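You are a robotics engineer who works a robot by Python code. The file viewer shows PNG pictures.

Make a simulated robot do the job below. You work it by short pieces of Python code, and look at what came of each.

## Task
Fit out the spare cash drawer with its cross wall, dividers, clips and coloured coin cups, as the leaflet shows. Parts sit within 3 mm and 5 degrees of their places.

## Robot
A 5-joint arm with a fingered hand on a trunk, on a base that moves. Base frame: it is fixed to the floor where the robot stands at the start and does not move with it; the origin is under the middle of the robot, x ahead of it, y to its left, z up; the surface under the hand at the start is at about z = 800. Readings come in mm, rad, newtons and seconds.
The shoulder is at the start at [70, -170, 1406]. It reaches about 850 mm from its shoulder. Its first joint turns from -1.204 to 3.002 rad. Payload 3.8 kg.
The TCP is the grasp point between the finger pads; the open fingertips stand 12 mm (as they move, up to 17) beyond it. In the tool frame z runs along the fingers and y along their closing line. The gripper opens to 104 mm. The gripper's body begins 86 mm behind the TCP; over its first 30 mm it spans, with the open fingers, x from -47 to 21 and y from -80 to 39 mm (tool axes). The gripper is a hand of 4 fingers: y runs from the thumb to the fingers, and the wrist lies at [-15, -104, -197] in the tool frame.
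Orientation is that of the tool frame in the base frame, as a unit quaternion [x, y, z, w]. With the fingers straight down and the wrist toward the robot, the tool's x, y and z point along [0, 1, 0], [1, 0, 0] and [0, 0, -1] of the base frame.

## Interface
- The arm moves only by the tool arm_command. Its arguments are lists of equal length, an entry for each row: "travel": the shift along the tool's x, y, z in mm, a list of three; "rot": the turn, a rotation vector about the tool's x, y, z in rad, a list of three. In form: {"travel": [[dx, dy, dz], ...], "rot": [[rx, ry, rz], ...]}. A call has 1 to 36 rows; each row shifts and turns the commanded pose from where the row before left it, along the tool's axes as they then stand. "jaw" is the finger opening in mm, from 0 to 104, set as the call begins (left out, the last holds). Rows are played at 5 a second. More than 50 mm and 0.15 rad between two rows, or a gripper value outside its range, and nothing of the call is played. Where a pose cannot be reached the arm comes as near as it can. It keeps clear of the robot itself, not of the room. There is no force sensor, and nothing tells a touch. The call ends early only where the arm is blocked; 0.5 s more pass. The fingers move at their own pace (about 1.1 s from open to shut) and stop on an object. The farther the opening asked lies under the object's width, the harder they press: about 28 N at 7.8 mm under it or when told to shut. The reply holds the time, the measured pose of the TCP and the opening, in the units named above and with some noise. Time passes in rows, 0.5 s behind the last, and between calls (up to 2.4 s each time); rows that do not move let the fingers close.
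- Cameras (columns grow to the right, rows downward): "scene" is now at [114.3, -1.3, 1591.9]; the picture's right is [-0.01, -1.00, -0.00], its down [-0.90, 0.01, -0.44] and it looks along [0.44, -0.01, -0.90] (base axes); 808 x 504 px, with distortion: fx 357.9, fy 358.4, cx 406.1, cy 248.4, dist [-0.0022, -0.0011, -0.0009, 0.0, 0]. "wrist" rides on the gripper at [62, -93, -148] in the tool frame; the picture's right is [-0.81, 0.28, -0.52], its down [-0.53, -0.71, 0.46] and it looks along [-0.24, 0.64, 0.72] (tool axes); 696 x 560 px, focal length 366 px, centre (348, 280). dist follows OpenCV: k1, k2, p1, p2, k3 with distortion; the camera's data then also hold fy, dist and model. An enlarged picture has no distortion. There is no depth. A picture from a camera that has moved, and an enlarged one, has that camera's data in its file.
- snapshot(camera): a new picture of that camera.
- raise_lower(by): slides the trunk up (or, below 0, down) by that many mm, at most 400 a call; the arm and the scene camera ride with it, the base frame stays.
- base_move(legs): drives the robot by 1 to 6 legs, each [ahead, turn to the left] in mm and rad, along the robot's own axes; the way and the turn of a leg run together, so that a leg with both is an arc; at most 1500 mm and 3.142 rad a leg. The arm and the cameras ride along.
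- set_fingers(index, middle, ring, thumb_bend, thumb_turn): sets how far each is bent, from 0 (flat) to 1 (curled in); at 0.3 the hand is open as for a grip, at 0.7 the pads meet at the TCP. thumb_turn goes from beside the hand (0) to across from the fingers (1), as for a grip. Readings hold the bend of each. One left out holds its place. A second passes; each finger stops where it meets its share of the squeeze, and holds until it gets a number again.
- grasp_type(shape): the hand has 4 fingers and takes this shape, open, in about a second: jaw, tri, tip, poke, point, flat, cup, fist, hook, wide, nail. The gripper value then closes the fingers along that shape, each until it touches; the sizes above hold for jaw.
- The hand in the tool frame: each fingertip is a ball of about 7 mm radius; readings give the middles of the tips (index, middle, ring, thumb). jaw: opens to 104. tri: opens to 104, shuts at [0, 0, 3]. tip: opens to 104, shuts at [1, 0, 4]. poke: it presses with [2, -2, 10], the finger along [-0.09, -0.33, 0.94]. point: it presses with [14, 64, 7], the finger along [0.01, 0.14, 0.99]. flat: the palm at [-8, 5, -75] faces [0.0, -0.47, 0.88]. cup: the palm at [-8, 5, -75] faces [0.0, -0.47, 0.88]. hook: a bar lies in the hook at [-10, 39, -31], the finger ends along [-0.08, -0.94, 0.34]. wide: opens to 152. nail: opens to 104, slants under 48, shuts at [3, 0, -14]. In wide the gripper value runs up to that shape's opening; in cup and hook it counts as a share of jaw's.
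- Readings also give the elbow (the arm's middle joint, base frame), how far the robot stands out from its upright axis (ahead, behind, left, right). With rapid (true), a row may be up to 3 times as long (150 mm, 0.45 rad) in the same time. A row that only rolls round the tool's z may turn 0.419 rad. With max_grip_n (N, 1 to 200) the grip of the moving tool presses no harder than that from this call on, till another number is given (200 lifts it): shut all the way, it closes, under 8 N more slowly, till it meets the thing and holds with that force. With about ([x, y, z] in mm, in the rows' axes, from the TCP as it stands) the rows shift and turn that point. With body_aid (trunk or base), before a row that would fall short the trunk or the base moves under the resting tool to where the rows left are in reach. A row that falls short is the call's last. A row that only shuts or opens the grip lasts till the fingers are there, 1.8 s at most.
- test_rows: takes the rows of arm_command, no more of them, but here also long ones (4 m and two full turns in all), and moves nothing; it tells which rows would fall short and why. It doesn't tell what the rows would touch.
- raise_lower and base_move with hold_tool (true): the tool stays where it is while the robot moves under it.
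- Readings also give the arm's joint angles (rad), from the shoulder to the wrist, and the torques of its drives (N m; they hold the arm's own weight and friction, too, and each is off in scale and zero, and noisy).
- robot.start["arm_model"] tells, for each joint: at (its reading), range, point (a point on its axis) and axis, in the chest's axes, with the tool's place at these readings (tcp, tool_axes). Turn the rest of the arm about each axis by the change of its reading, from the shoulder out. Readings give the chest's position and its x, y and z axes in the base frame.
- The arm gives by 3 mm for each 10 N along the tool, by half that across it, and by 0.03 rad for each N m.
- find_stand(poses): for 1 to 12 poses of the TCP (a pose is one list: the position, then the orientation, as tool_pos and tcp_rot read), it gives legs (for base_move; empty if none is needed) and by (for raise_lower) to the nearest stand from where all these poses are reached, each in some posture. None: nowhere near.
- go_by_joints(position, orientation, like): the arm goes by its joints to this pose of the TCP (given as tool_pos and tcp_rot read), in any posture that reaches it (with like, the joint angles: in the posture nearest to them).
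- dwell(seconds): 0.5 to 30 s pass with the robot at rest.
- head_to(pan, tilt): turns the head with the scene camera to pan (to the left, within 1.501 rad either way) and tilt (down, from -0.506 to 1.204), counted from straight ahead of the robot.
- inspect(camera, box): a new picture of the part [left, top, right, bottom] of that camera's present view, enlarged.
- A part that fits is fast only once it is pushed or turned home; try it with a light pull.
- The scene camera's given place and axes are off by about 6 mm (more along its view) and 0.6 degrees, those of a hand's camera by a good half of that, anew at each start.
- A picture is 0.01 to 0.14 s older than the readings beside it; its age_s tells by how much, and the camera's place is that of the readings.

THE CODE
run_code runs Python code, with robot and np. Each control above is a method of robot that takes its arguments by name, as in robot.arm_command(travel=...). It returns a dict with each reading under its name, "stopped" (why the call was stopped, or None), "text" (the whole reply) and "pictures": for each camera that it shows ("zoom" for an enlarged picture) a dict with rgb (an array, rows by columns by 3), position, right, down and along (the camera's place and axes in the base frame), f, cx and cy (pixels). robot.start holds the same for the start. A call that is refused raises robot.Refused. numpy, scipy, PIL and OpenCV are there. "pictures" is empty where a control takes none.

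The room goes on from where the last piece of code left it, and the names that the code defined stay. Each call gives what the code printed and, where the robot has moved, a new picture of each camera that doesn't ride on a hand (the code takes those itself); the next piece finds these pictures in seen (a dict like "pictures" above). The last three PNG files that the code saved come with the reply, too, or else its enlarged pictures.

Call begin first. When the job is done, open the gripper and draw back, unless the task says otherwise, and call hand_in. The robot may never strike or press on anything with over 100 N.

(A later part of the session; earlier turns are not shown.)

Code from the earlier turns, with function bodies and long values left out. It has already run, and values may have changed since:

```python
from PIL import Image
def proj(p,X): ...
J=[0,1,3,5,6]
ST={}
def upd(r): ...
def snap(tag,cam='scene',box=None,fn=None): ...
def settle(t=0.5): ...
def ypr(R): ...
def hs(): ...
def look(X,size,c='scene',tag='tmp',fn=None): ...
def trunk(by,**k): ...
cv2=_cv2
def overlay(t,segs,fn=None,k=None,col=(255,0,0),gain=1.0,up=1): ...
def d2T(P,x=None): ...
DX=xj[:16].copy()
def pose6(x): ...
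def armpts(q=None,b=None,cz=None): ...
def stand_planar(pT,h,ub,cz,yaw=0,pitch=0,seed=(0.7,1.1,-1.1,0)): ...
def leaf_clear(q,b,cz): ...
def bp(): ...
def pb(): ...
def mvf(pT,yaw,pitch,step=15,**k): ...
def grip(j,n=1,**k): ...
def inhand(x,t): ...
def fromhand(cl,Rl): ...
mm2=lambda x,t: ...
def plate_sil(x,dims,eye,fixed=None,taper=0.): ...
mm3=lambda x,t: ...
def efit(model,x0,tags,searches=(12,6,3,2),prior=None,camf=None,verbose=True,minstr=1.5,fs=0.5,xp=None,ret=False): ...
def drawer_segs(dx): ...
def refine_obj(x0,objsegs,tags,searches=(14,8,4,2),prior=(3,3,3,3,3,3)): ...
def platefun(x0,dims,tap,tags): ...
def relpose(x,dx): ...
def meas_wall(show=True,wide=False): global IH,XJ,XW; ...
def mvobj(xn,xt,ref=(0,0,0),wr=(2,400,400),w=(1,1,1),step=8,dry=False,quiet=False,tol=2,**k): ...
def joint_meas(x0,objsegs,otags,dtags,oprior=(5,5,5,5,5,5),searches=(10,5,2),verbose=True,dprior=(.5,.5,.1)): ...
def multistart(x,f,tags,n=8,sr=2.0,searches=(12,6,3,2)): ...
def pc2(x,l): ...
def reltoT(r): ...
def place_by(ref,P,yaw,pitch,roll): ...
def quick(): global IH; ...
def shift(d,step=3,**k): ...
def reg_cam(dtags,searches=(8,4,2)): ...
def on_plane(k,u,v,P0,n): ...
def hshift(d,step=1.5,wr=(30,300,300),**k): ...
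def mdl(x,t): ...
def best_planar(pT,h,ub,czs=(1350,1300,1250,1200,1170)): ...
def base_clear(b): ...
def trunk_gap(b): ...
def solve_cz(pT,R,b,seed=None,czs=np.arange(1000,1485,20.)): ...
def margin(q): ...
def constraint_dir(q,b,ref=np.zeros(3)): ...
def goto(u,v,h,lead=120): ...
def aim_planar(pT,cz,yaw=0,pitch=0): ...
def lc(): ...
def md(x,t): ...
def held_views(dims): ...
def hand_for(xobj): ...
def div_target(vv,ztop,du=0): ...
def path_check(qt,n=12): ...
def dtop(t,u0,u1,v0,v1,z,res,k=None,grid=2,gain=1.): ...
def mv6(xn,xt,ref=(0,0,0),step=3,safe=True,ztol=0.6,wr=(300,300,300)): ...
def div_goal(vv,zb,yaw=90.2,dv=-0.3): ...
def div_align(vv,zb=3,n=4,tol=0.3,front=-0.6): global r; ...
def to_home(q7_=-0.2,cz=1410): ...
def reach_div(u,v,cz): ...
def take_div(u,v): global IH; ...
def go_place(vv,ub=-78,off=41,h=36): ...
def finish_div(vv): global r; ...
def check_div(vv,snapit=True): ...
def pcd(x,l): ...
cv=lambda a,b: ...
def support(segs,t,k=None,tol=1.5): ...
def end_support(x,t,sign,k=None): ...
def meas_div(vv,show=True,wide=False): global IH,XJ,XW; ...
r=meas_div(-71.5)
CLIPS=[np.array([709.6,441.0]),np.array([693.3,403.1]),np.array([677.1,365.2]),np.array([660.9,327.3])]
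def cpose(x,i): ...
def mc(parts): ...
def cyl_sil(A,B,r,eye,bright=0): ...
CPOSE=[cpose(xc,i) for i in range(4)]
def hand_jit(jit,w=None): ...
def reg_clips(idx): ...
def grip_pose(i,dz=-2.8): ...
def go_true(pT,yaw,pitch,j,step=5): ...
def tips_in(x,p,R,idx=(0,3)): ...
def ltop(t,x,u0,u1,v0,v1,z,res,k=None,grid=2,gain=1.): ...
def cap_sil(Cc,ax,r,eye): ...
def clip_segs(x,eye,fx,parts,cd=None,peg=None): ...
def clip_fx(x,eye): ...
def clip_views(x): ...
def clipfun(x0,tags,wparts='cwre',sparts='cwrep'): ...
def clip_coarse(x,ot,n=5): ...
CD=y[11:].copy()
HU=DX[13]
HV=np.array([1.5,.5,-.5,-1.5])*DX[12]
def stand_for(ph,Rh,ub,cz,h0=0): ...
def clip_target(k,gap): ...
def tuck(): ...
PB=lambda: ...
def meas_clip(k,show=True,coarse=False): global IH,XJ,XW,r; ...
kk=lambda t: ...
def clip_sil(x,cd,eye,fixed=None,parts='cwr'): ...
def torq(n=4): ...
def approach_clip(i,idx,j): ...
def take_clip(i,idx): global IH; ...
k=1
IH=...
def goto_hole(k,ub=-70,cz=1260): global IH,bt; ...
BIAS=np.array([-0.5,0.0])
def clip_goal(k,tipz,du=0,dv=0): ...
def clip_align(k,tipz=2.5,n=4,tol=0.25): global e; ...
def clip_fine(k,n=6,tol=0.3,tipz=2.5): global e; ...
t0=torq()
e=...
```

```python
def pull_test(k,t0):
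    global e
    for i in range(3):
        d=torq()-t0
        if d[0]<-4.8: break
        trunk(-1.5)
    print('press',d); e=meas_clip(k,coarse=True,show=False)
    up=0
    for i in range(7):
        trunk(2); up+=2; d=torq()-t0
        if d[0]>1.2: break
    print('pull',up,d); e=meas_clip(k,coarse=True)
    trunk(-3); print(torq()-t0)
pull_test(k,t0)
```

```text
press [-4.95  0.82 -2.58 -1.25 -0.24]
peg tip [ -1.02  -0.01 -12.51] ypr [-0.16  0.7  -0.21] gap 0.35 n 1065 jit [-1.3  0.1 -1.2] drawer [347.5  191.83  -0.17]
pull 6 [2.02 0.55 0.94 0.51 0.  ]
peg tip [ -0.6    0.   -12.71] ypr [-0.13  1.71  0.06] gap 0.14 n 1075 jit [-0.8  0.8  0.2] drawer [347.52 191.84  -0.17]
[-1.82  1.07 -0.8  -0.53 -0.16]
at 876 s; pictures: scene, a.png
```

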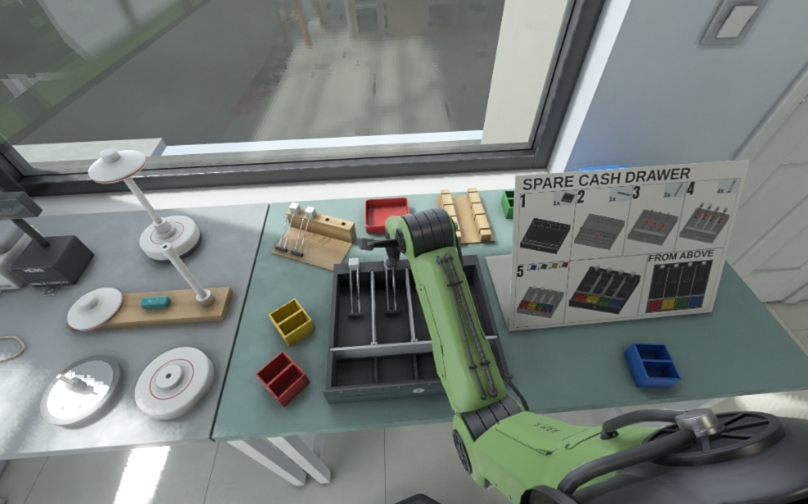

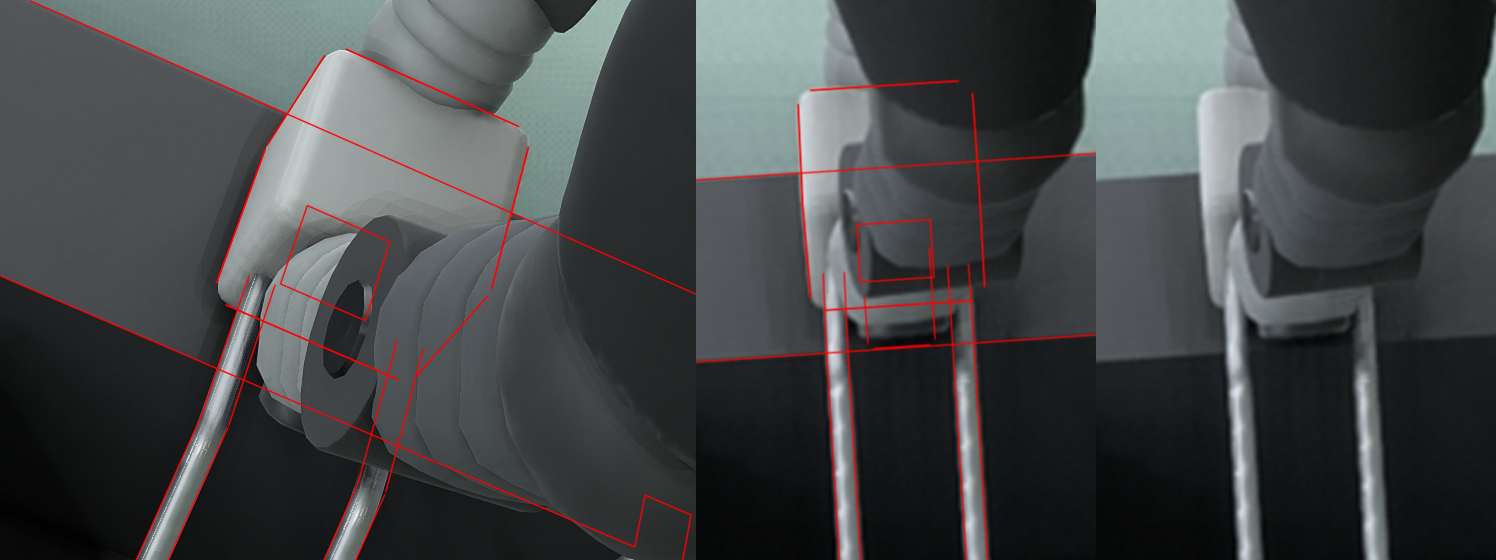

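```python
trunk(1); grip(32); trunk(40)
look(d2T([HU,HV[k],10]),70,'wrist',tag='t1',fn='a.png')
trunk(1410-ST['chest position'][2]); tuck()
upd(robot.base_move(legs=[[-120.0,0.0]])); settle(); pb()
for i in(1,0):
  for h,ub,cz,pit in[(-10,-15,1220,0),(-15,10,1220,0),(-18,20,1200,0),(-20,30,1200,0),(-24,40,1200,0),(-20,10,1150,0),(-24,20,1150,0),(-24,0,1100,0),(-24,0,1150,0)]:
    q,b,e_=stand_planar(np.r_[CLIPS[i],868],h,ub,cz,yaw=-24.3,pitch=pit); A_,p,R=armpts(q,b,cz)
    print(i,h,ub,cz,q[J].round(2),b[:2].round(),round(e_,1),'roll',ypr(R).round(1),'base',round(base_clear(b)),round(trunk_gap(b)),'elbow',A_[3].round())
print(ST['stands out'],ST['trunk travel left (down, up)'])
```

```text
open 31.1 [0.57, 0.93, 0.95, 0.58, 1.0] [[-0.5, 23.3, 4.2], [-8.0, -4.9, -48.3], [-25.2, -6.9, -54.8], [0.6, -24.8, 2.6]]
path: tcp min [ 410.  196. 1047.] max [ 524.  224. 1074.] leaflet gap 153
hand T [ 408.3  197.3 1071.7] ypr [-0.57  1.66 11.62] open 31.1 q [ 0.099  0.     2.3   -1.754  0.34 ] base [-68.8 217.6] 14.92 chest z 1412.5
base [-185.   186.9] 14.87
1 -10 -15 1220 [ 0.87  0.    0.94 -1.13  0.31] [-15. 674.] 0.0 roll [-24.3   0.   11.1] base 41 98 elbow [ 298.  447. 1023.]
1 -15 10 1220 [ 0.9   0.    0.88 -1.12  0.2 ] [ 10. 739.] 0.0 roll [-24.3   0.    7.1] base 33 66 elbow [ 308.  484. 1032.]
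1 -18 20 1200 [ 0.97  0.    0.82 -1.14  0.14] [ 20. 779.] 0.0 roll [-24.3  -0.    4.8] base 39 53 elbow [ 316.  505. 1031.]
1 -20 30 1200 [ 0.99  0.    0.77 -1.11  0.09] [ 30. 805.] 0.0 roll [-24.3   0.    3.2] base 41 41 elbow [ 321.  520. 1040.]
1 -24 40 1200 [ 1.2   0.    0.34 -0.89  0.01] [ 40. 863.] 0.0 roll [-24.3   0.    0.2] base 72 27 elbow [ 334.  547. 1104.]
1 -20 10 1150 [ 1.15  0.    0.61 -1.12  0.09] [ 10. 813.] 0.0 roll [-24.3   0.    3.2] base 63 61 elbow [ 321.  519. 1039.]
1 -24 20 1150 [ 1.35  0.    0.19 -0.88  0.01] [ 20. 868.] 7.5 roll [-24.5  -0.9   0.3] base 84 47 elbow [ 324.  548. 1103.]
1 -24 0 1100 [ 1.42  0.    0.19 -0.93  0.02] [  0. 872.] 18.8 roll [-24.7  -2.2   0.6] base 102 67 elbow [ 306.  550. 1079.]
1 -24 0 1150 [ 1.34  0.    0.19 -0.85  0.02] [  0. 870.] 22.3 roll [-24.8  -2.5   0.6] base 101 67 elbow [ 303.  550. 1103.]
0 -10 -15 1220 [ 0.94  0.    0.78 -1.05  0.31] [-15. 715.] 0.0 roll [-24.3  -0.   11.1] base 48 98 elbow [ 312.  486. 1045.]
0 -15 10 1220 [ 0.99  0.    0.7  -1.03  0.2 ] [ 10. 781.] 0.0 roll [-24.3  -0.    7.1] base 44 66 elbow [ 323.  522. 1057.]
0 -18 20 1200 [ 1.07  0.    0.61 -1.03  0.14] [ 20. 822.] 0.0 roll [-24.3   0.    4.8] base 57 53 elbow [ 330.  544. 1062.]
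0 -20 30 1200 [ 1.11  0.    0.52 -0.99  0.09] [ 30. 849.] 0.0 roll [-24.3  -0.    3.2] base 72 41 elbow [ 336.  558. 1076.]
0 -24 40 1200 [ 1.27  0.    0.19 -0.79  0.01] [ 40. 903.] 10.8 roll [-24.5  -1.2   0.4] base 109 27 elbow [ 339.  584. 1127.]
0 -20 10 1150 [ 1.35  0.    0.19 -0.88  0.1 ] [ 10. 856.] 2.4 roll [-24.4  -0.3   3.3] base 87 61 elbow [ 335.  557. 1103.]
0 -24 20 1150 [ 1.34  0.    0.19 -0.85  0.02] [ 20. 908.] 19.6 roll [-24.7  -2.2   0.6] base 121 47 elbow [ 323.  587. 1103.]
0 -24 0 1100 [ 1.42  0.    0.19 -0.9   0.02] [  0. 911.] 30.8 roll [-25.   -3.6   0.8] base 131 67 elbow [ 306.  590. 1078.]
0 -24 0 1150 [ 1.34  0.    0.19 -0.82  0.02] [  0. 910.] 34.6 roll [-25.1  -3.8   0.9] base 130 67 elbow [ 303.  589. 1102.]
[506.0, 272.0, 309.0, 309.0] [-864.0, 76.0]
at 888 s; pictures: scene, a.png
```

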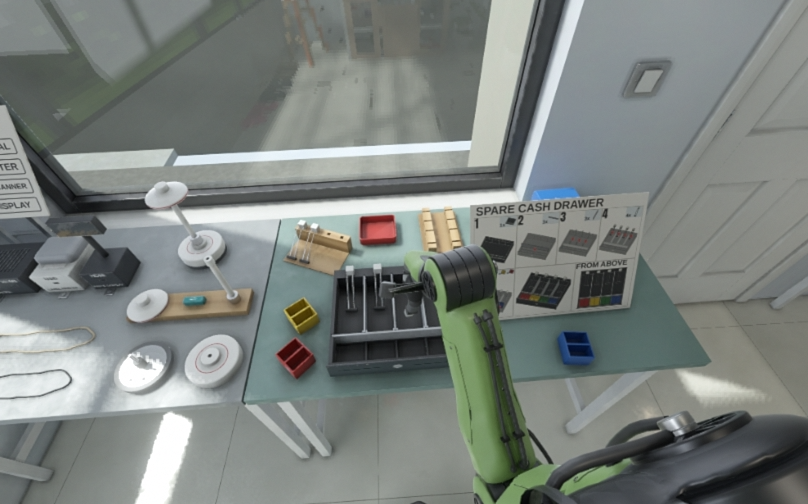

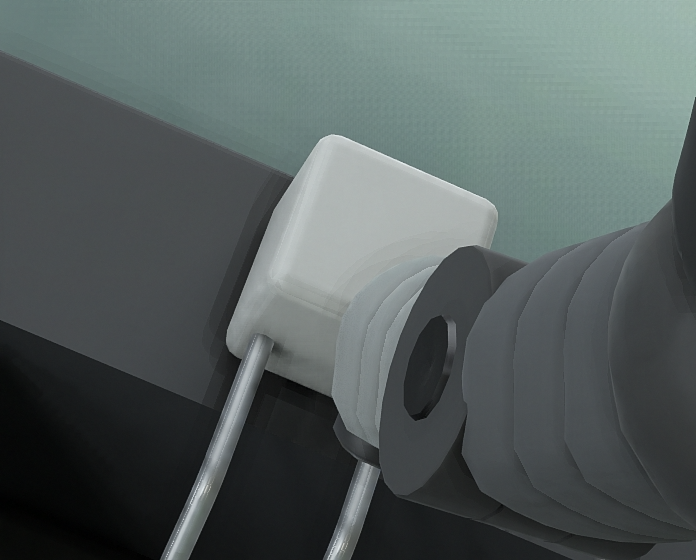

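```python
i=1; czp=1180
q,b,e_=stand_planar(np.r_[CLIPS[i],868],-20,20,czp,yaw=-24.3); print(q,b,e_,base_clear(b),trunk_gap(b))
to_home(q7_=0.09)
goto(b[0],b[1],-20,lead=150)
upd(robot.head_to(pan=-0.15,tilt=0.75))
```

```text
[ 1.064  0.     0.     0.69   0.    -1.106  0.094] [ 20.    809.02   -0.349] 1.944044925039634e-11 51.91815215893399 50.519280428078844
path: tcp min [ 291.  157. 1069.] max [ 292.  165. 1071.] leaflet gap 218
hand T [ 290.9  157.  1068.4] ypr [10.54  0.23  3.13] open 31.1 q [ 0.101  0.002  2.295 -1.752  0.096] base [-185.5  186.8] 14.87 chest z 1411.1
base [ 18.8 808.9] -20.08
at 909 s; pictures: scene
```

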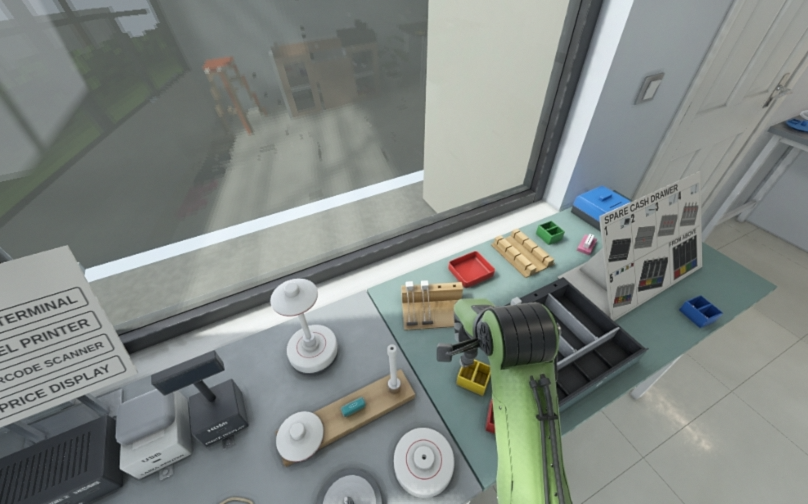

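```python
dzc=ST['chest position'][2]-czp
mvf([CPOSE[i][0],CPOSE[i][1],890+dzc],-24.3,0); hs()
trunk(-dzc+100); hs(); snap('t','scene',fn='b.png')
trunk(czp+25-ST['chest position'][2]); hs()
j,segs,cf=reg_clips([0,1]); print(j)
Image.fromarray(np.hstack([overlay('k1',segs,k=cf(j,'k1')),overlay('kr',segs,k=cf(j,'kr'))])).save('a.png')
```

```text
resid [-0. -0.  0.] [ 0. -0.  0.]
hand T [ 695.2  401.4 1123.2] ypr [-24.07   0.14   3.04] open 31.1 q [ 1.103 -0.002  0.693 -1.152  0.089] base [ 18.9 809.1] -20.08 chest z 1412.4
hand T [ 695.2  401.4 1123.2] ypr [-24.07   0.14   3.04] open 31.1 q [ 1.103 -0.002  0.693 -1.152  0.089] base [ 18.9 809.1] -20.08 chest z 1412.4
hand T [692.8 403.8 991.1] ypr [-24.02   0.23   3.01] open 31.1 q [ 1.101 -0.002  0.702 -1.159  0.089] base [ 18.9 809.9] -20.08 chest z 1279.1
hand T [693.7 402.2 917.4] ypr [-24.1    0.2    3.08] open 31.1 q [ 1.101 -0.002  0.702 -1.159  0.089] base [ 17.4 810. ] -20.08 chest z 1204.7
pts 988 median px 0.37 inl 0.76
[-1.578  0.164 -0.474 -0.002  0.002 -0.   ]
at 919 s; pictures: scene, b.png, a.png
```

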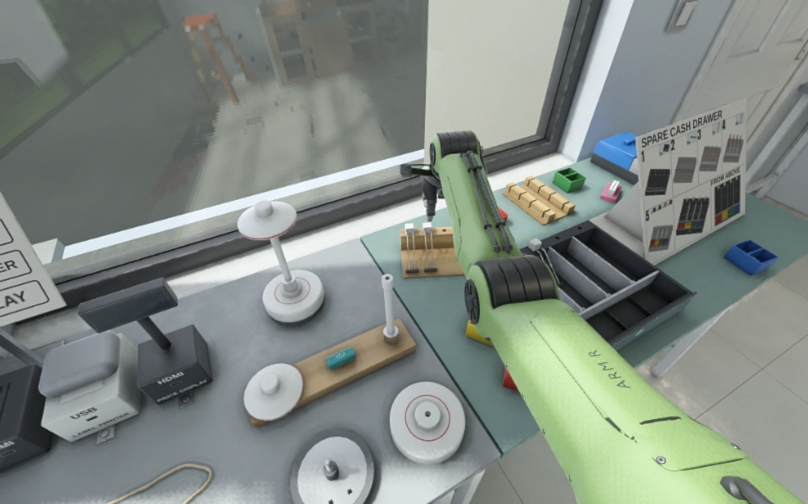

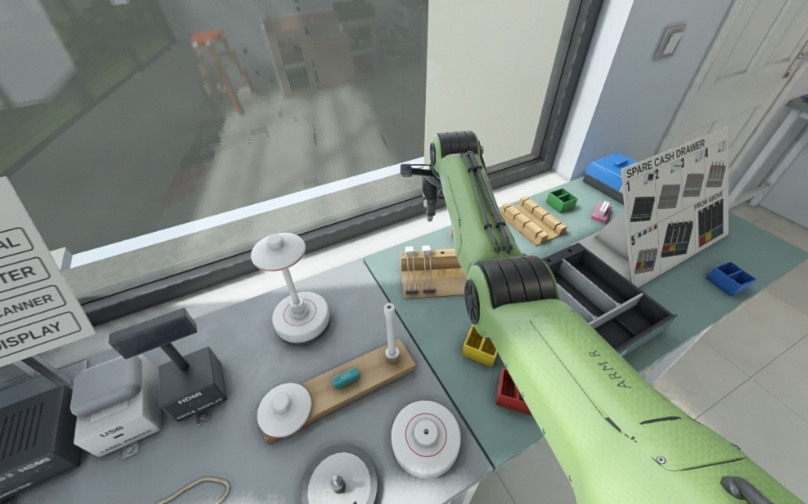

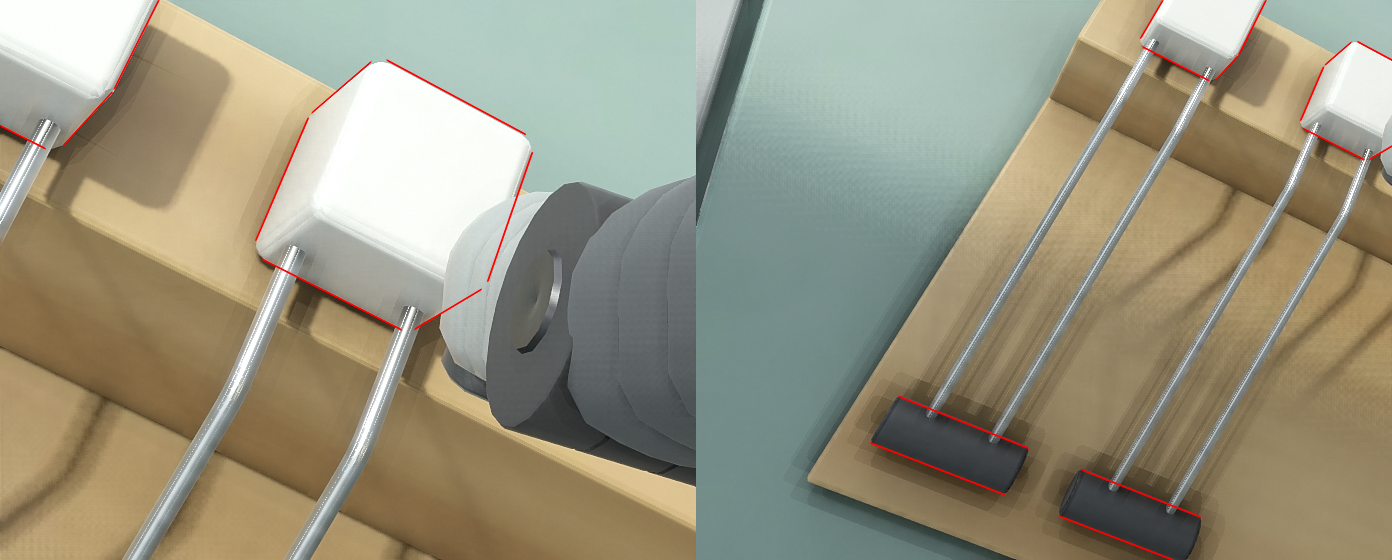

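```python
j=approach_clip(1,[0,1],j)
```

```text
pts 990 median px 0.45 inl 0.82
tips [array([24. , -0.3,  6.7]), array([-24. ,   0.8,   8.3])] [ 0.13  0.1  -0.34 -0.    0.   -0.  ]
pts 1030 median px 0.49 inl 0.87
tips [array([23.1, -0.7, -6.6]), array([-25. ,   0.4,  -4.9])] [-1.29  0.26  0.14 -0.    0.   -0.  ] [-24.444  -0.021   3.195]
at 923 s; pictures: scene, a.png, b.png
```

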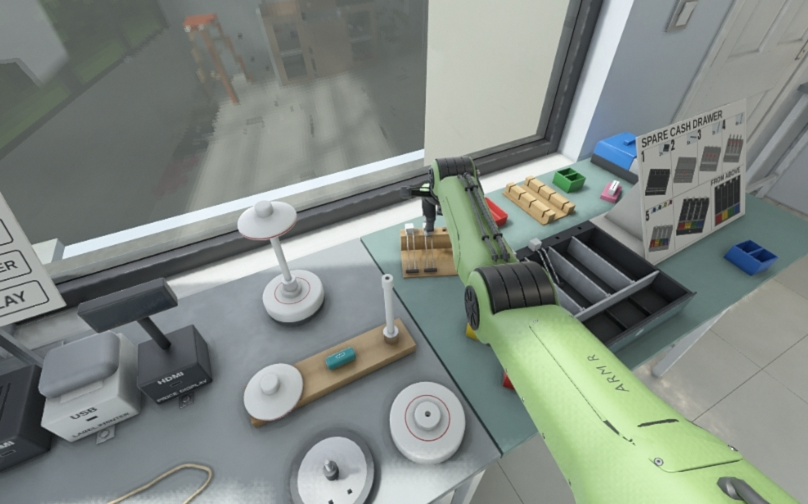

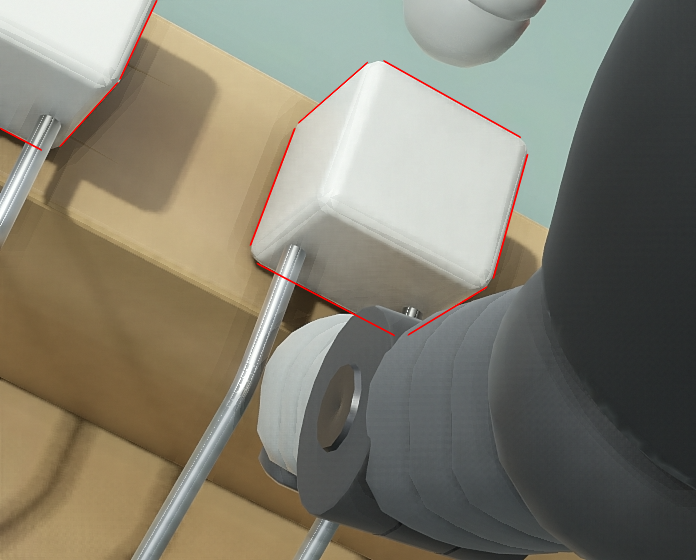

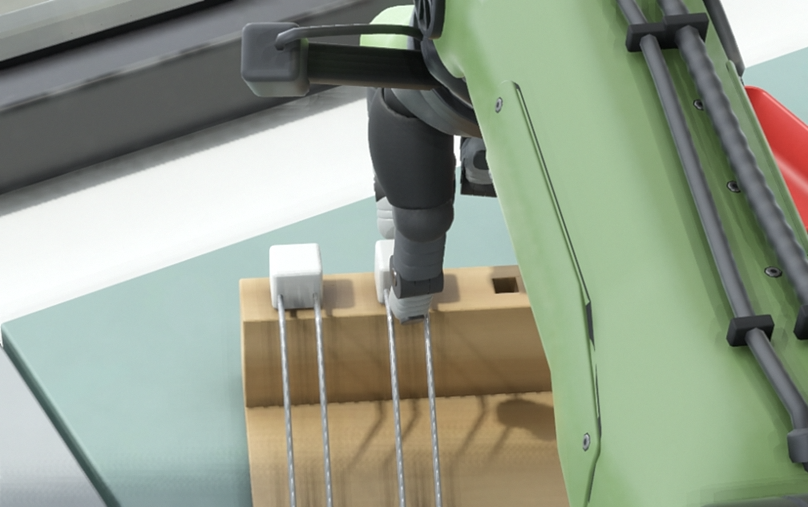

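```python
take_clip(1,[0,1])
```

```text
open 12.5 [0.64, 0.99, 1.0, 0.66, 1.0] [[0.0, 13.4, 4.6], [-8.0, -3.8, -55.7], [-25.1, -5.3, -63.8], [-0.5, -13.6, 2.6]]
pts 874 median px 0.43 inl 0.82
tips [array([13.4, -0.2, -7.9]), array([-13.6,  -0.7,  -5.9])] [-1.5  -0.36 -0.23 -0.    0.   -0.  ]
[ 0.595 -0.011 -3.229]
[26.36 -0.3   6.03  0.88 -0.02] [26.83 -0.34  6.06  0.94 -0.02] 12.9
at 929 s; pictures: scene, a.png
```

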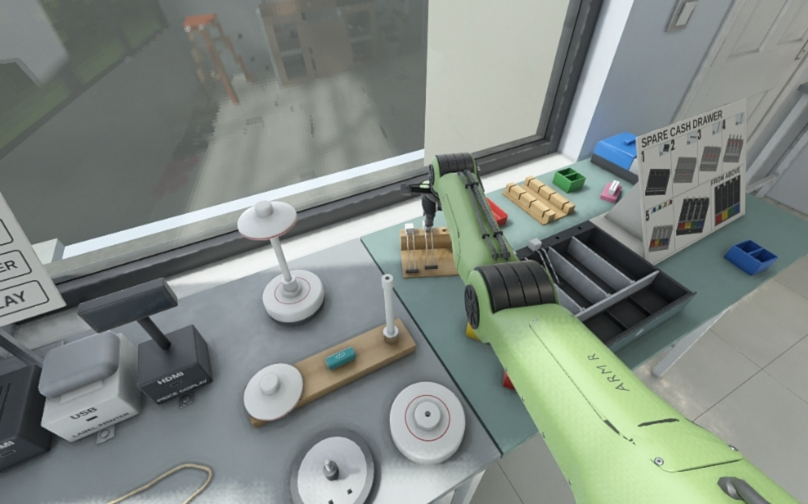

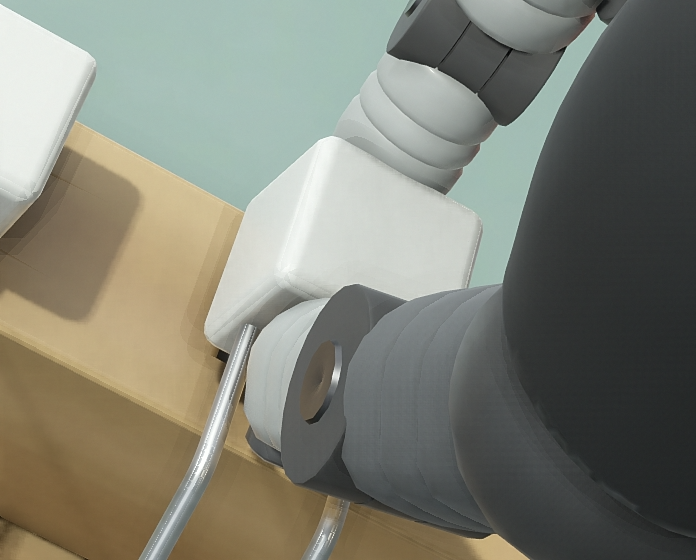

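```python
hshift([0,0,10],2); trunk(40); print(torq(2),ST['opening'])
trunk(1410-ST['chest position'][2]); tuck(); print(ST['opening'])
upd(robot.base_move(legs=[[-200.0,0.0]])); settle(); pb()
k=3
ot=clip_views(fromhand(*IH)); x,n=clip_coarse(fromhand(*IH),ot); print(n,x-fromhand(*IH))
if n>300: IH=inhand(x,'w_all')
def clip_target(k,gap): return np.r_[d2T([HU,HV[k],CD[2]+gap]),DX[2],1.0,0]
ph,Rh=hand_for(clip_target(k,0)); q,bt,e_=stand_for(ph,Rh,-70,1260); print(k,q,bt[:2],np.degrees(bt[2]),e_,leaf_clear(q,bt,1260).round(),ypr(Rh))
print([leaf_clear(q,bt,1260+d).min().round() for d in range(0,200,20)])
overlay('w_H',clipfun(x,ot)(x,'w_H'),fn='a.png')
```

```text
[26.83 -0.26  6.    0.88 -0.03] 12.9
path: tcp min [ 391.  404. 1056.] max [ 695.  513. 1097.] leaflet gap 377
hand T [ 390.2  512.5 1068.8] ypr [-24.47   0.34   3.25] open 11.5 q [ 0.098  0.     2.302 -1.758  0.096] base [ 17.8 810.6] -20.08 chest z 1412.4
11.5
base [-170.6  879.6] -20.19
681 [ 0.162  1.184  0.816 -3.23  -0.178  0.008]
3 [ 0.364  0.     0.     1.744  0.    -1.481  0.099] [-70.    156.342] 7.517898643791032 5.115907697472721e-12 [195.  58.   6.  16.  37.  47.] [2.971 1.216 3.319]
[np.float64(6.0), np.float64(8.0), np.float64(12.0), np.float64(17.0), np.float64(18.0), np.float64(17.0), np.float64(17.0), np.float64(19.0), np.float64(23.0), np.float64(27.0)]
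at 950 s; pictures: scene, a.png
```

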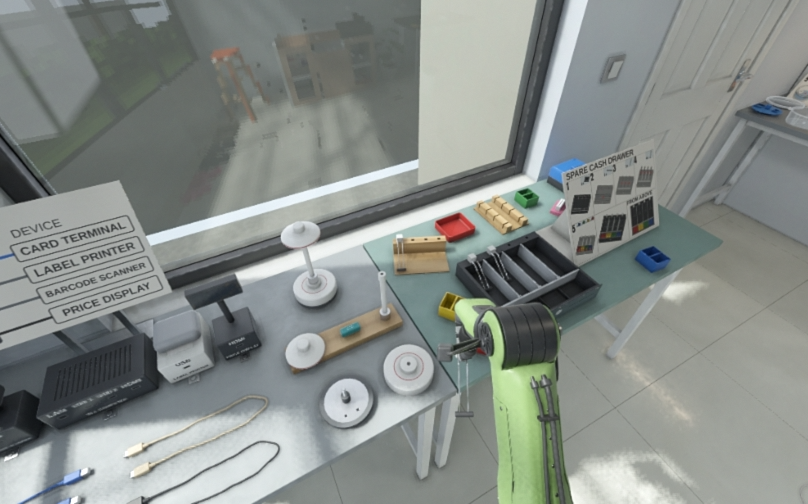

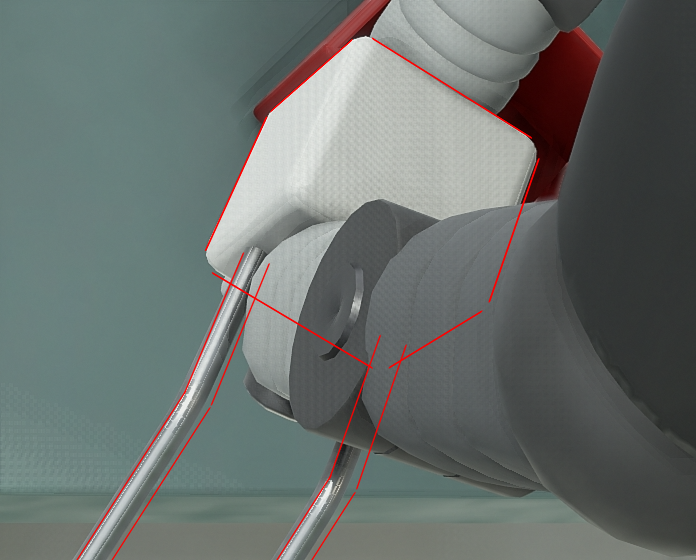

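```python
res={}
for wb in(0,-1):
    WB=wb; x2,n=clip_coarse(x,ot,n=6); res[wb]=x2; print(wb,n,x2-x)
WB=0
x2=res[0]
Image.fromarray(np.hstack([overlay(t,clipfun(x2,ot)(x2,t)) for t in('w_H','w_Ro')])).save('a.png')
WB=1
```

```text
0 1026 [ 1.267 -1.132 -2.169 -0.774  1.502 -0.243]
-1 693 [ 1.184 -1.024 -1.989 -0.806  1.389 -0.301]
at 950 s; pictures: a.png
```

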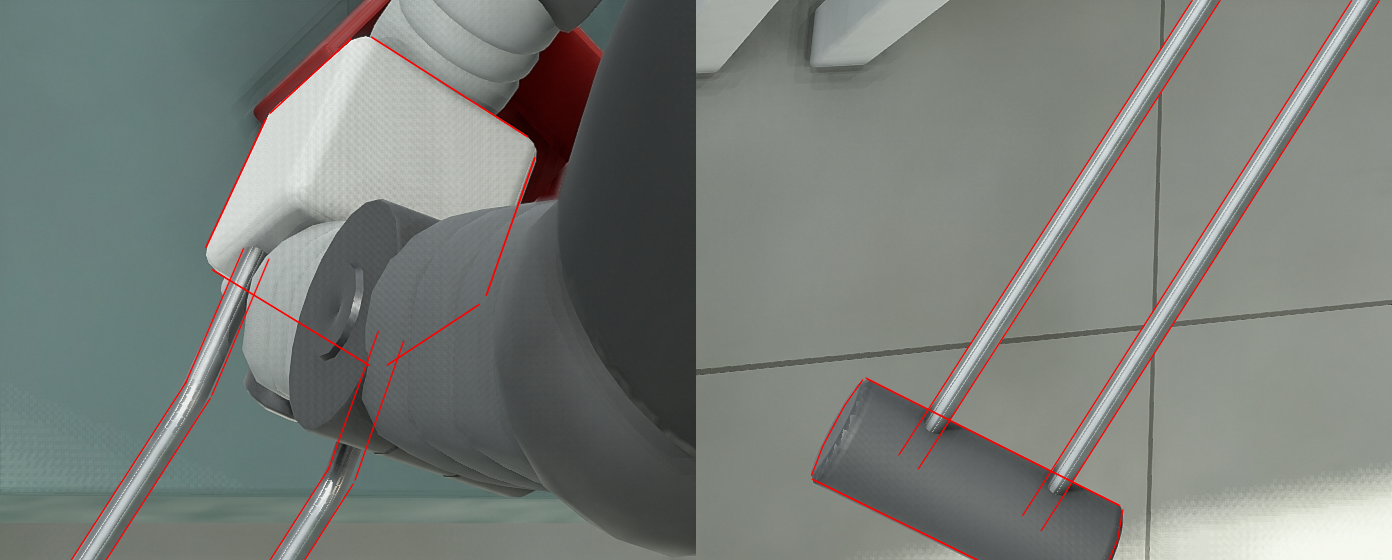

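```python
IH=inhand(res[0],'w_all')
def clip_target(k,gap): return np.r_[d2T([HU,HV[k],CD[2]+gap]),DX[2]-1.0,1.0,-0.5]
ph,Rh=hand_for(clip_target(k,0)); q,bt,e_=stand_for(ph,Rh,-70,1260); print(k,q,bt[:2],np.degrees(bt[2]),e_,leaf_clear(q,bt,1260).round(),ypr(Rh))
qn=np.array(ST['joint angles'])
for du in(0,-60,-120): print(leaf_clear(qn,bt+[du,du*np.tan(bt[2]),0],1410).round())
print(min(leaf_clear(qn,np.array([bt[0]-120,bt[1]-14,np.radians(h)]),1410).min() for h in range(-100,20,3)))
```

```text
3 [ 0.35   0.     0.     1.765  0.    -1.463  0.086] [-70.    165.848] 6.688594956197813 5.9117155615240335e-12 [200.  64.   8.  18.  35.  52.] [ 2.751 -0.265  2.972]
[331. 263. 173. 112.  95. 239.]
[383. 311. 222. 160. 141. 288.]
[435. 361. 273. 210. 190. 339.]
190.579361603125
at 950 s; pictures: none, as the robot has not moved
```

```python
x=goto_hole(3)
overlay('w_H',clipfun(x,['w_H'])(x,'w_H'),fn='a.png')
```

```text
base [-69.3 167.5] 6.73
614 [ 0.319 -0.802  0.205  3.011  1.21   0.838]
leaflet gaps [330. 263. 172. 111.  94. 238.]
 plan resid [ 0.12 -1.12  0.01] [2.68 0.04 0.21] q [ 0.419  0.008  1.885 -1.631  0.145]
at 971 s; pictures: scene, a.png
```

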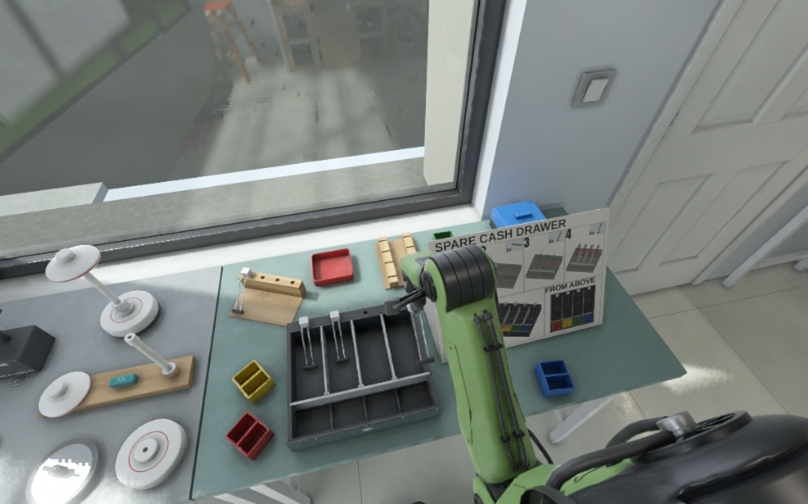

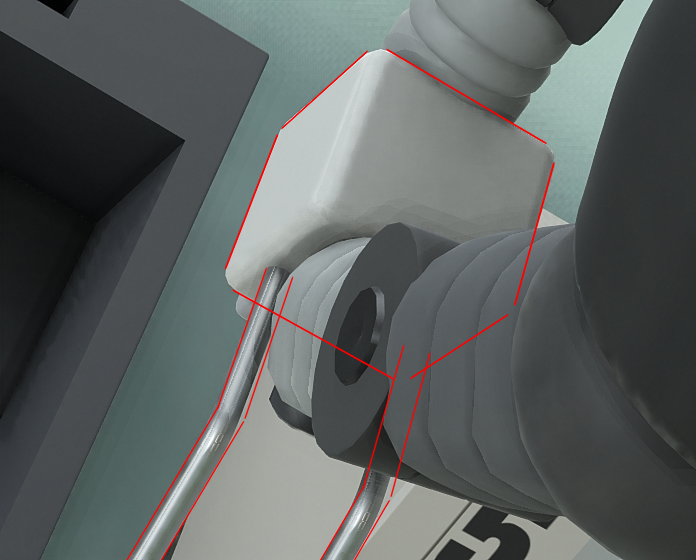

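```python
WB=0
x0=fromhand(*IH); ot=clip_views(x0); x,n=clip_coarse(x0,ot,n=6); print(n,x-x0,ST['fingertips'],ST['opening'])
IH=inhand(x,'w_all')
ph,Rh=hand_for(clip_target(k,0)); q,bt,e_=stand_for(ph,Rh,-70,1260); print(k,q,bt[:2],np.degrees(bt[2]),e_,leaf_clear(q,bt,1260).round(),ypr(Rh))
q,ep,er=mvobj(x,clip_target(k,60+ST['chest position'][2]-1260),step=12,wr=(100,300,300),dry=True)
Image.fromarray(np.hstack([overlay(t,clipfun(x,ot)(x,t)) for t in('w_H','w_Ro')])).save('a.png')
```

```text
830 [ 0.426 -0.17  -0.642 -0.074  0.386  0.035] [[1.5, 13.4, 4.3], [-8.6, -3.0, -58.5], [-24.3, -5.8, -65.3], [0.6, -13.8, 2.9]] 12.6
3 [ 0.352  0.     0.     1.753  0.    -1.426  0.059] [-70.    210.059] 2.551476570745498 3.7273043956662556e-13 [212.  73.  14.  23.  35.  60.] [-0.135 -1.859  2.094]
 plan resid [ 0.13 -1.15  0.01] [2.74 0.04 0.22] q [ 0.415  0.008  1.891 -1.626  0.144]
at 971 s; pictures: a.png
```

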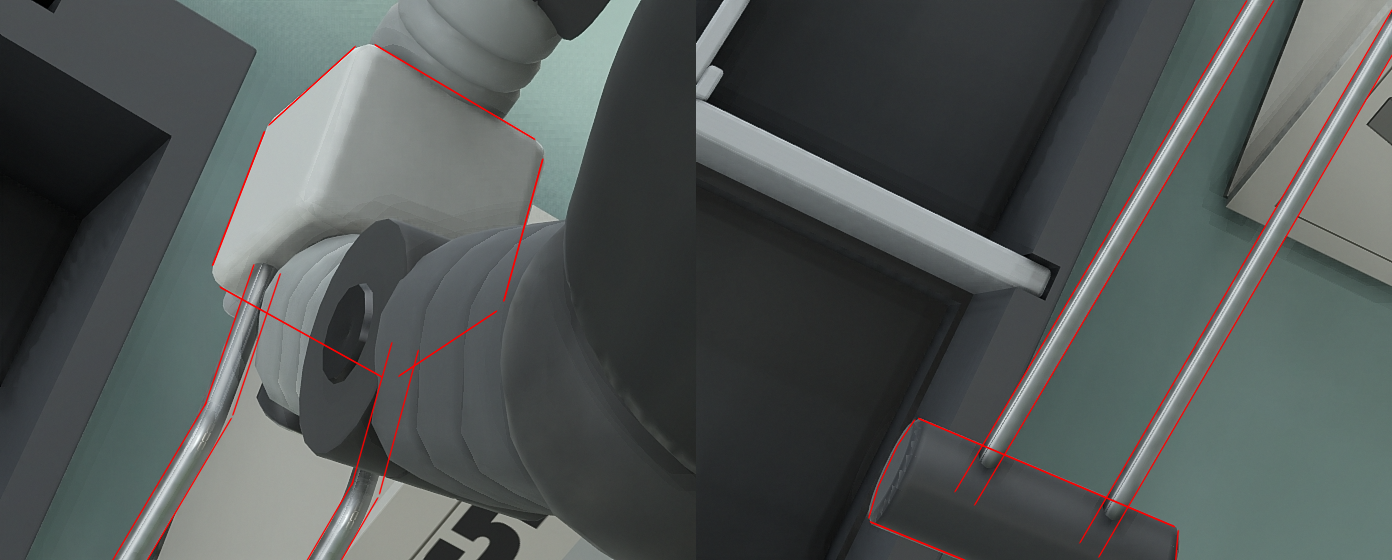

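```python
def clip_target(k,gap): return np.r_[d2T([HU,HV[k],CD[2]+gap]),DX[2],1.0,0]
upd(robot.base_move(legs=[[-170.0,0.0]])); settle()
x=goto_hole(3)
ph,Rh=hand_for(clip_target(k,0)); q,bt,e_=stand_for(ph,Rh,-70,1260); print(k,q,bt[:2],np.degrees(bt[2]),e_,leaf_clear(q,bt,1260).round(),ypr(Rh))
overlay('w_H',clipfun(x,['w_H'])(x,'w_H'),fn='a.png')
```

```text
base [-71.7 193.8] 4.12
812 [ 0.131 -0.388 -0.366  1.528 -0.539 -0.248]
leaflet gaps [340. 271. 180. 119. 102. 247.]
 plan resid [ 0.02 -0.29  0.  ] [0.71 0.01 0.06] q [ 0.441  0.003  1.857 -1.626  0.103]
3 [ 0.353  0.     0.     1.754  0.    -1.437  0.082] [-70.    204.728] 3.0385667433395382 7.958078640513122e-13 [210.  71.  13.  22.  35.  59.] [-0.705 -1.344  2.894]
at 981 s; pictures: scene, a.png
```

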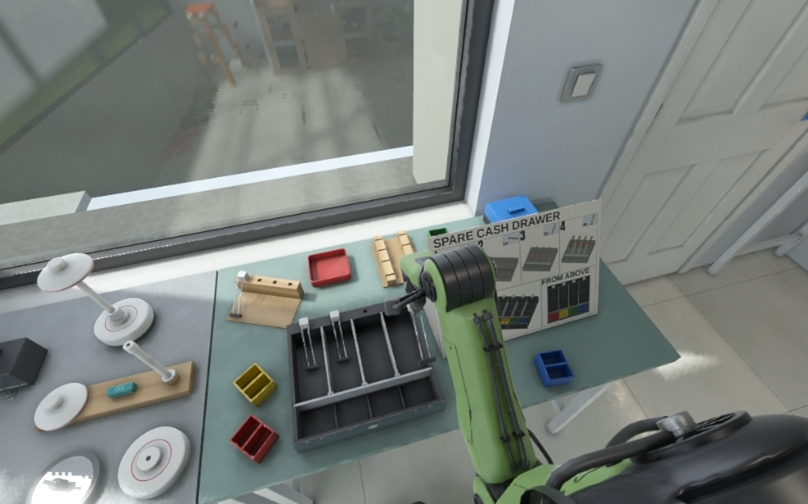

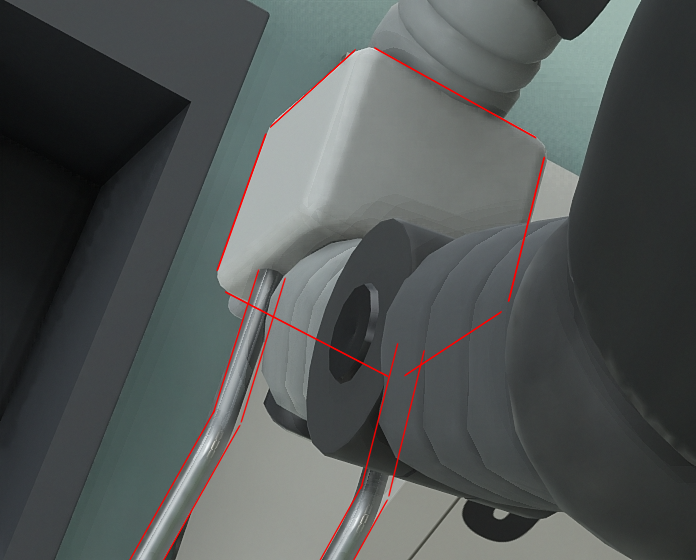

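```python
def meas_clip(k,show=True,coarse=True):
    global IH,XW,XJ,r
    x=fromhand(*IH); ot=clip_views(x); wt=[t for t in ot if t[0]=='w']
    x1,n=refine_obj(x,clipfun(x,wt,'cre'),wt,searches=(12,6,3)); x1,n=refine_obj(x1,clipfun(x1,wt),wt,searches=(4,2))
    if n<420 or coarse:
        x2,n2=clip_coarse(x,ot)
        if n2>n: x1,n=x2,n2
    x=x1; dt=list(ot)+['w_all']
    V=[('w_d1',[172,HV[k]+45,0],'wrist',110),('w_d2',[120,140,0],'wrist',130),('w_d3',[10,140,0],'wrist',120),('s_d1',[150,HV[k]+45,0],'scene',130),('s_d2',[20,120,0],'scene',130)]
    if k>=2: V+=[('w_d4',[90,-142,0],'wrist',110),('w_d5',[0,-120,0],'wrist',110)]
    for nm,P,cm,s in V:
        if look(d2T(P),s,cm,tag=nm) is not None: dt.append(nm)
    f=clipfun(x,ot)
    XJ,model,camf=joint_meas(x,f,ot,dt,searches=(6,4,3,2),verbose=False); XW=XJ[:6]
    r=relpose(XW,XJ[12:15]); c,R=pose6(r); e=c+R@PB()-[HU,HV[k],0]
    print('peg tip',e.round(2),'ypr',r[3:].round(2),'gap',(c+R@[0,0,-CD[2]])[2].round(2),'n',n,'jit',XJ[6:9].round(1),'drawer',XJ[12:15].round(2))
    assert n>300,'poor fit'
    IH=inhand(x,'w_all')
    if show:
        a=overlay('w_H',model(XJ,'w_H'),k=camf(XJ,'w_H')); b_=overlay('s_H',model(XJ,'s_H'),k=camf(XJ,'s_H'),up=3); b0=overlay('s_H',[],up=3)
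        c,R=pose6(XW)
        uv=(proj(camf(XJ,'s_H'),c+R@[0,0,-25])[0]*3).astype(int); cr=lambda im:cv2.getRectSubPix(im,(400,560),(float(uv[0]),float(uv[1])))
        Image.fromarray(np.hstack([a,cr(b_),cr(b0)])).save('a.png')
    return e
mvobj(x,clip_target(k,60+ST['chest position'][2]-1260),step=12,wr=(100,300,300)); hs(); lc(); t0=torq()
for i in range(3):
    trunk(-50); lc(); print(torq()-t0)
WB=1
e=meas_clip(k)
snap('t','wrist',fn='b.png')
```

```text
plan resid [ 0.02 -0.29  0.  ] [0.71 0.01 0.06] q [ 0.441  0.003  1.857 -1.626  0.103]
hand T [ 523.5   82.9 1090.5] ypr [-0.58 -1.37  3.35] open 11.7 q [ 0.443  0.003  1.855 -1.625  0.101] base [-71.5 193.8] 4.12 chest z 1412.1
leaflet gaps [267. 203. 116.  85.  39. 182.]
leaflet gaps [243. 164.  75.  46.  26. 141.]
[ 0.03 -0.12  0.03  0.04  0.03]
leaflet gaps [218. 128.  44.  24.  18. 106.]
[0.11 0.08 0.17 0.05 0.02]
leaflet gaps [193.  98.  26.  22.  20.  82.]
[-0.01 -0.18  0.13  0.05  0.04]
peg tip [ 0.31 -0.74 49.66] ypr [0.27 1.13 0.38] gap 62.52 n 1068 jit [-0.6  0.5  1.6] drawer [347.58 192.01  -0.2 ]
at 998 s; pictures: scene, a.png, b.png
```

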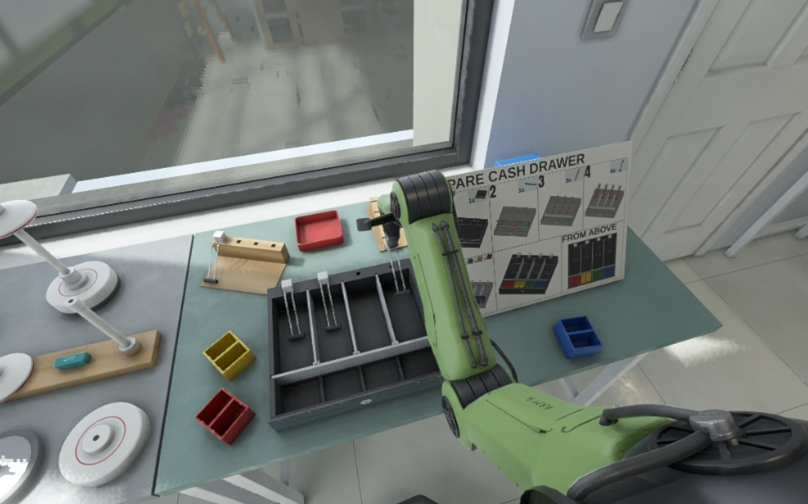

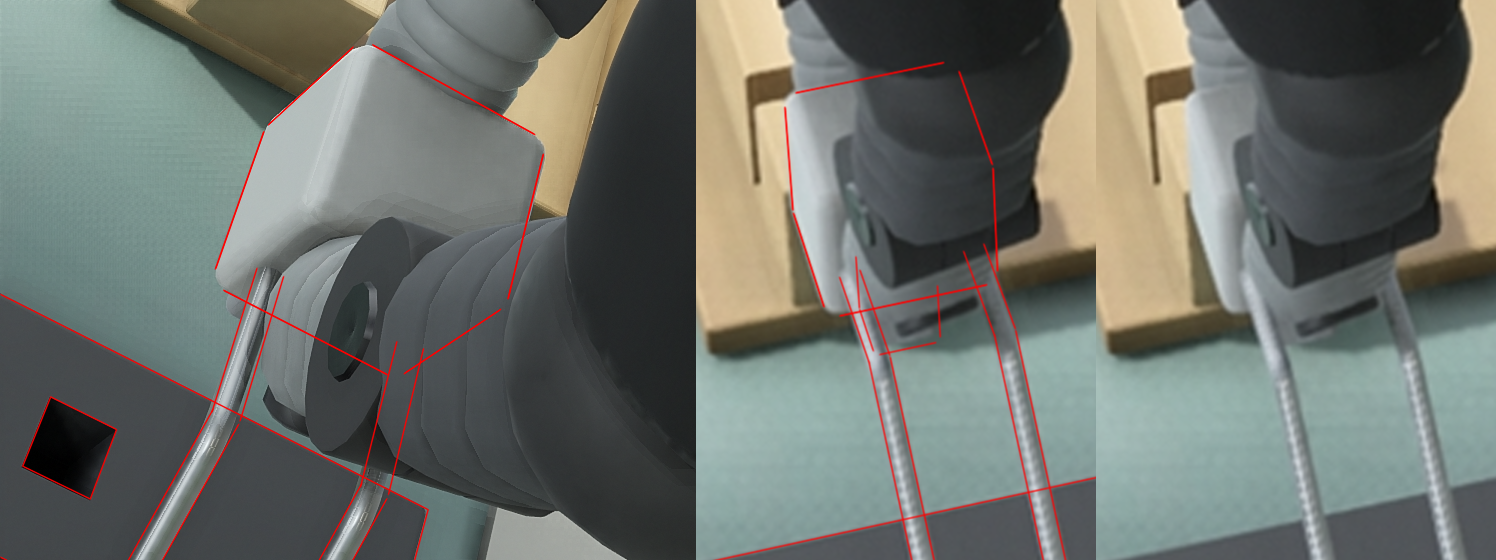

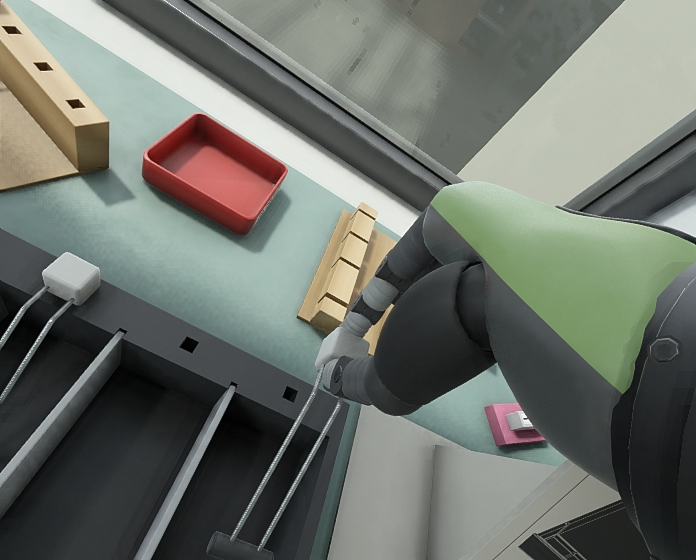

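```python
trunk(-30); lc(); print(torq()-t0)
e=meas_clip(k,show=False)
mvobj(XW,clip_goal(k,12,*BIAS),ref=PB(),step=3,wr=(60,300,300)); e=meas_clip(k,show=False)
trunk(4-e[2]); lc(); e=meas_clip(k)
```

```text
leaflet gaps [178.  84.  17.  21.  25.  69.]
[ 0.07 -0.1   0.15  0.03  0.02]
peg tip [-0.08 -0.24 19.94] ypr [0.28 0.94 0.33] gap 32.8 n 1103 jit [-0.4 -0.  -0.6] drawer [347.6  191.96  -0.19]
 plan resid [ 0.   -0.07  0.  ] [0.48 0.   0.01] q [ 0.436  0.003  1.837 -1.61   0.107]
peg tip [-0.53 -0.05 11.82] ypr [-0.04  1.69  0.49] gap 24.68 n 1099 jit [-0.3  0.3  0.4] drawer [347.58 191.96  -0.18]
leaflet gaps [177.  76.  14.  20.  29.  62.]
peg tip [-0.32 -0.2   4.63] ypr [-0.03  1.79  0.56] gap 17.49 n 1095 jit [-0.6  0.4 -0.1] drawer [347.52 191.91  -0.16]
at 1004 s; pictures: scene, a.png
```

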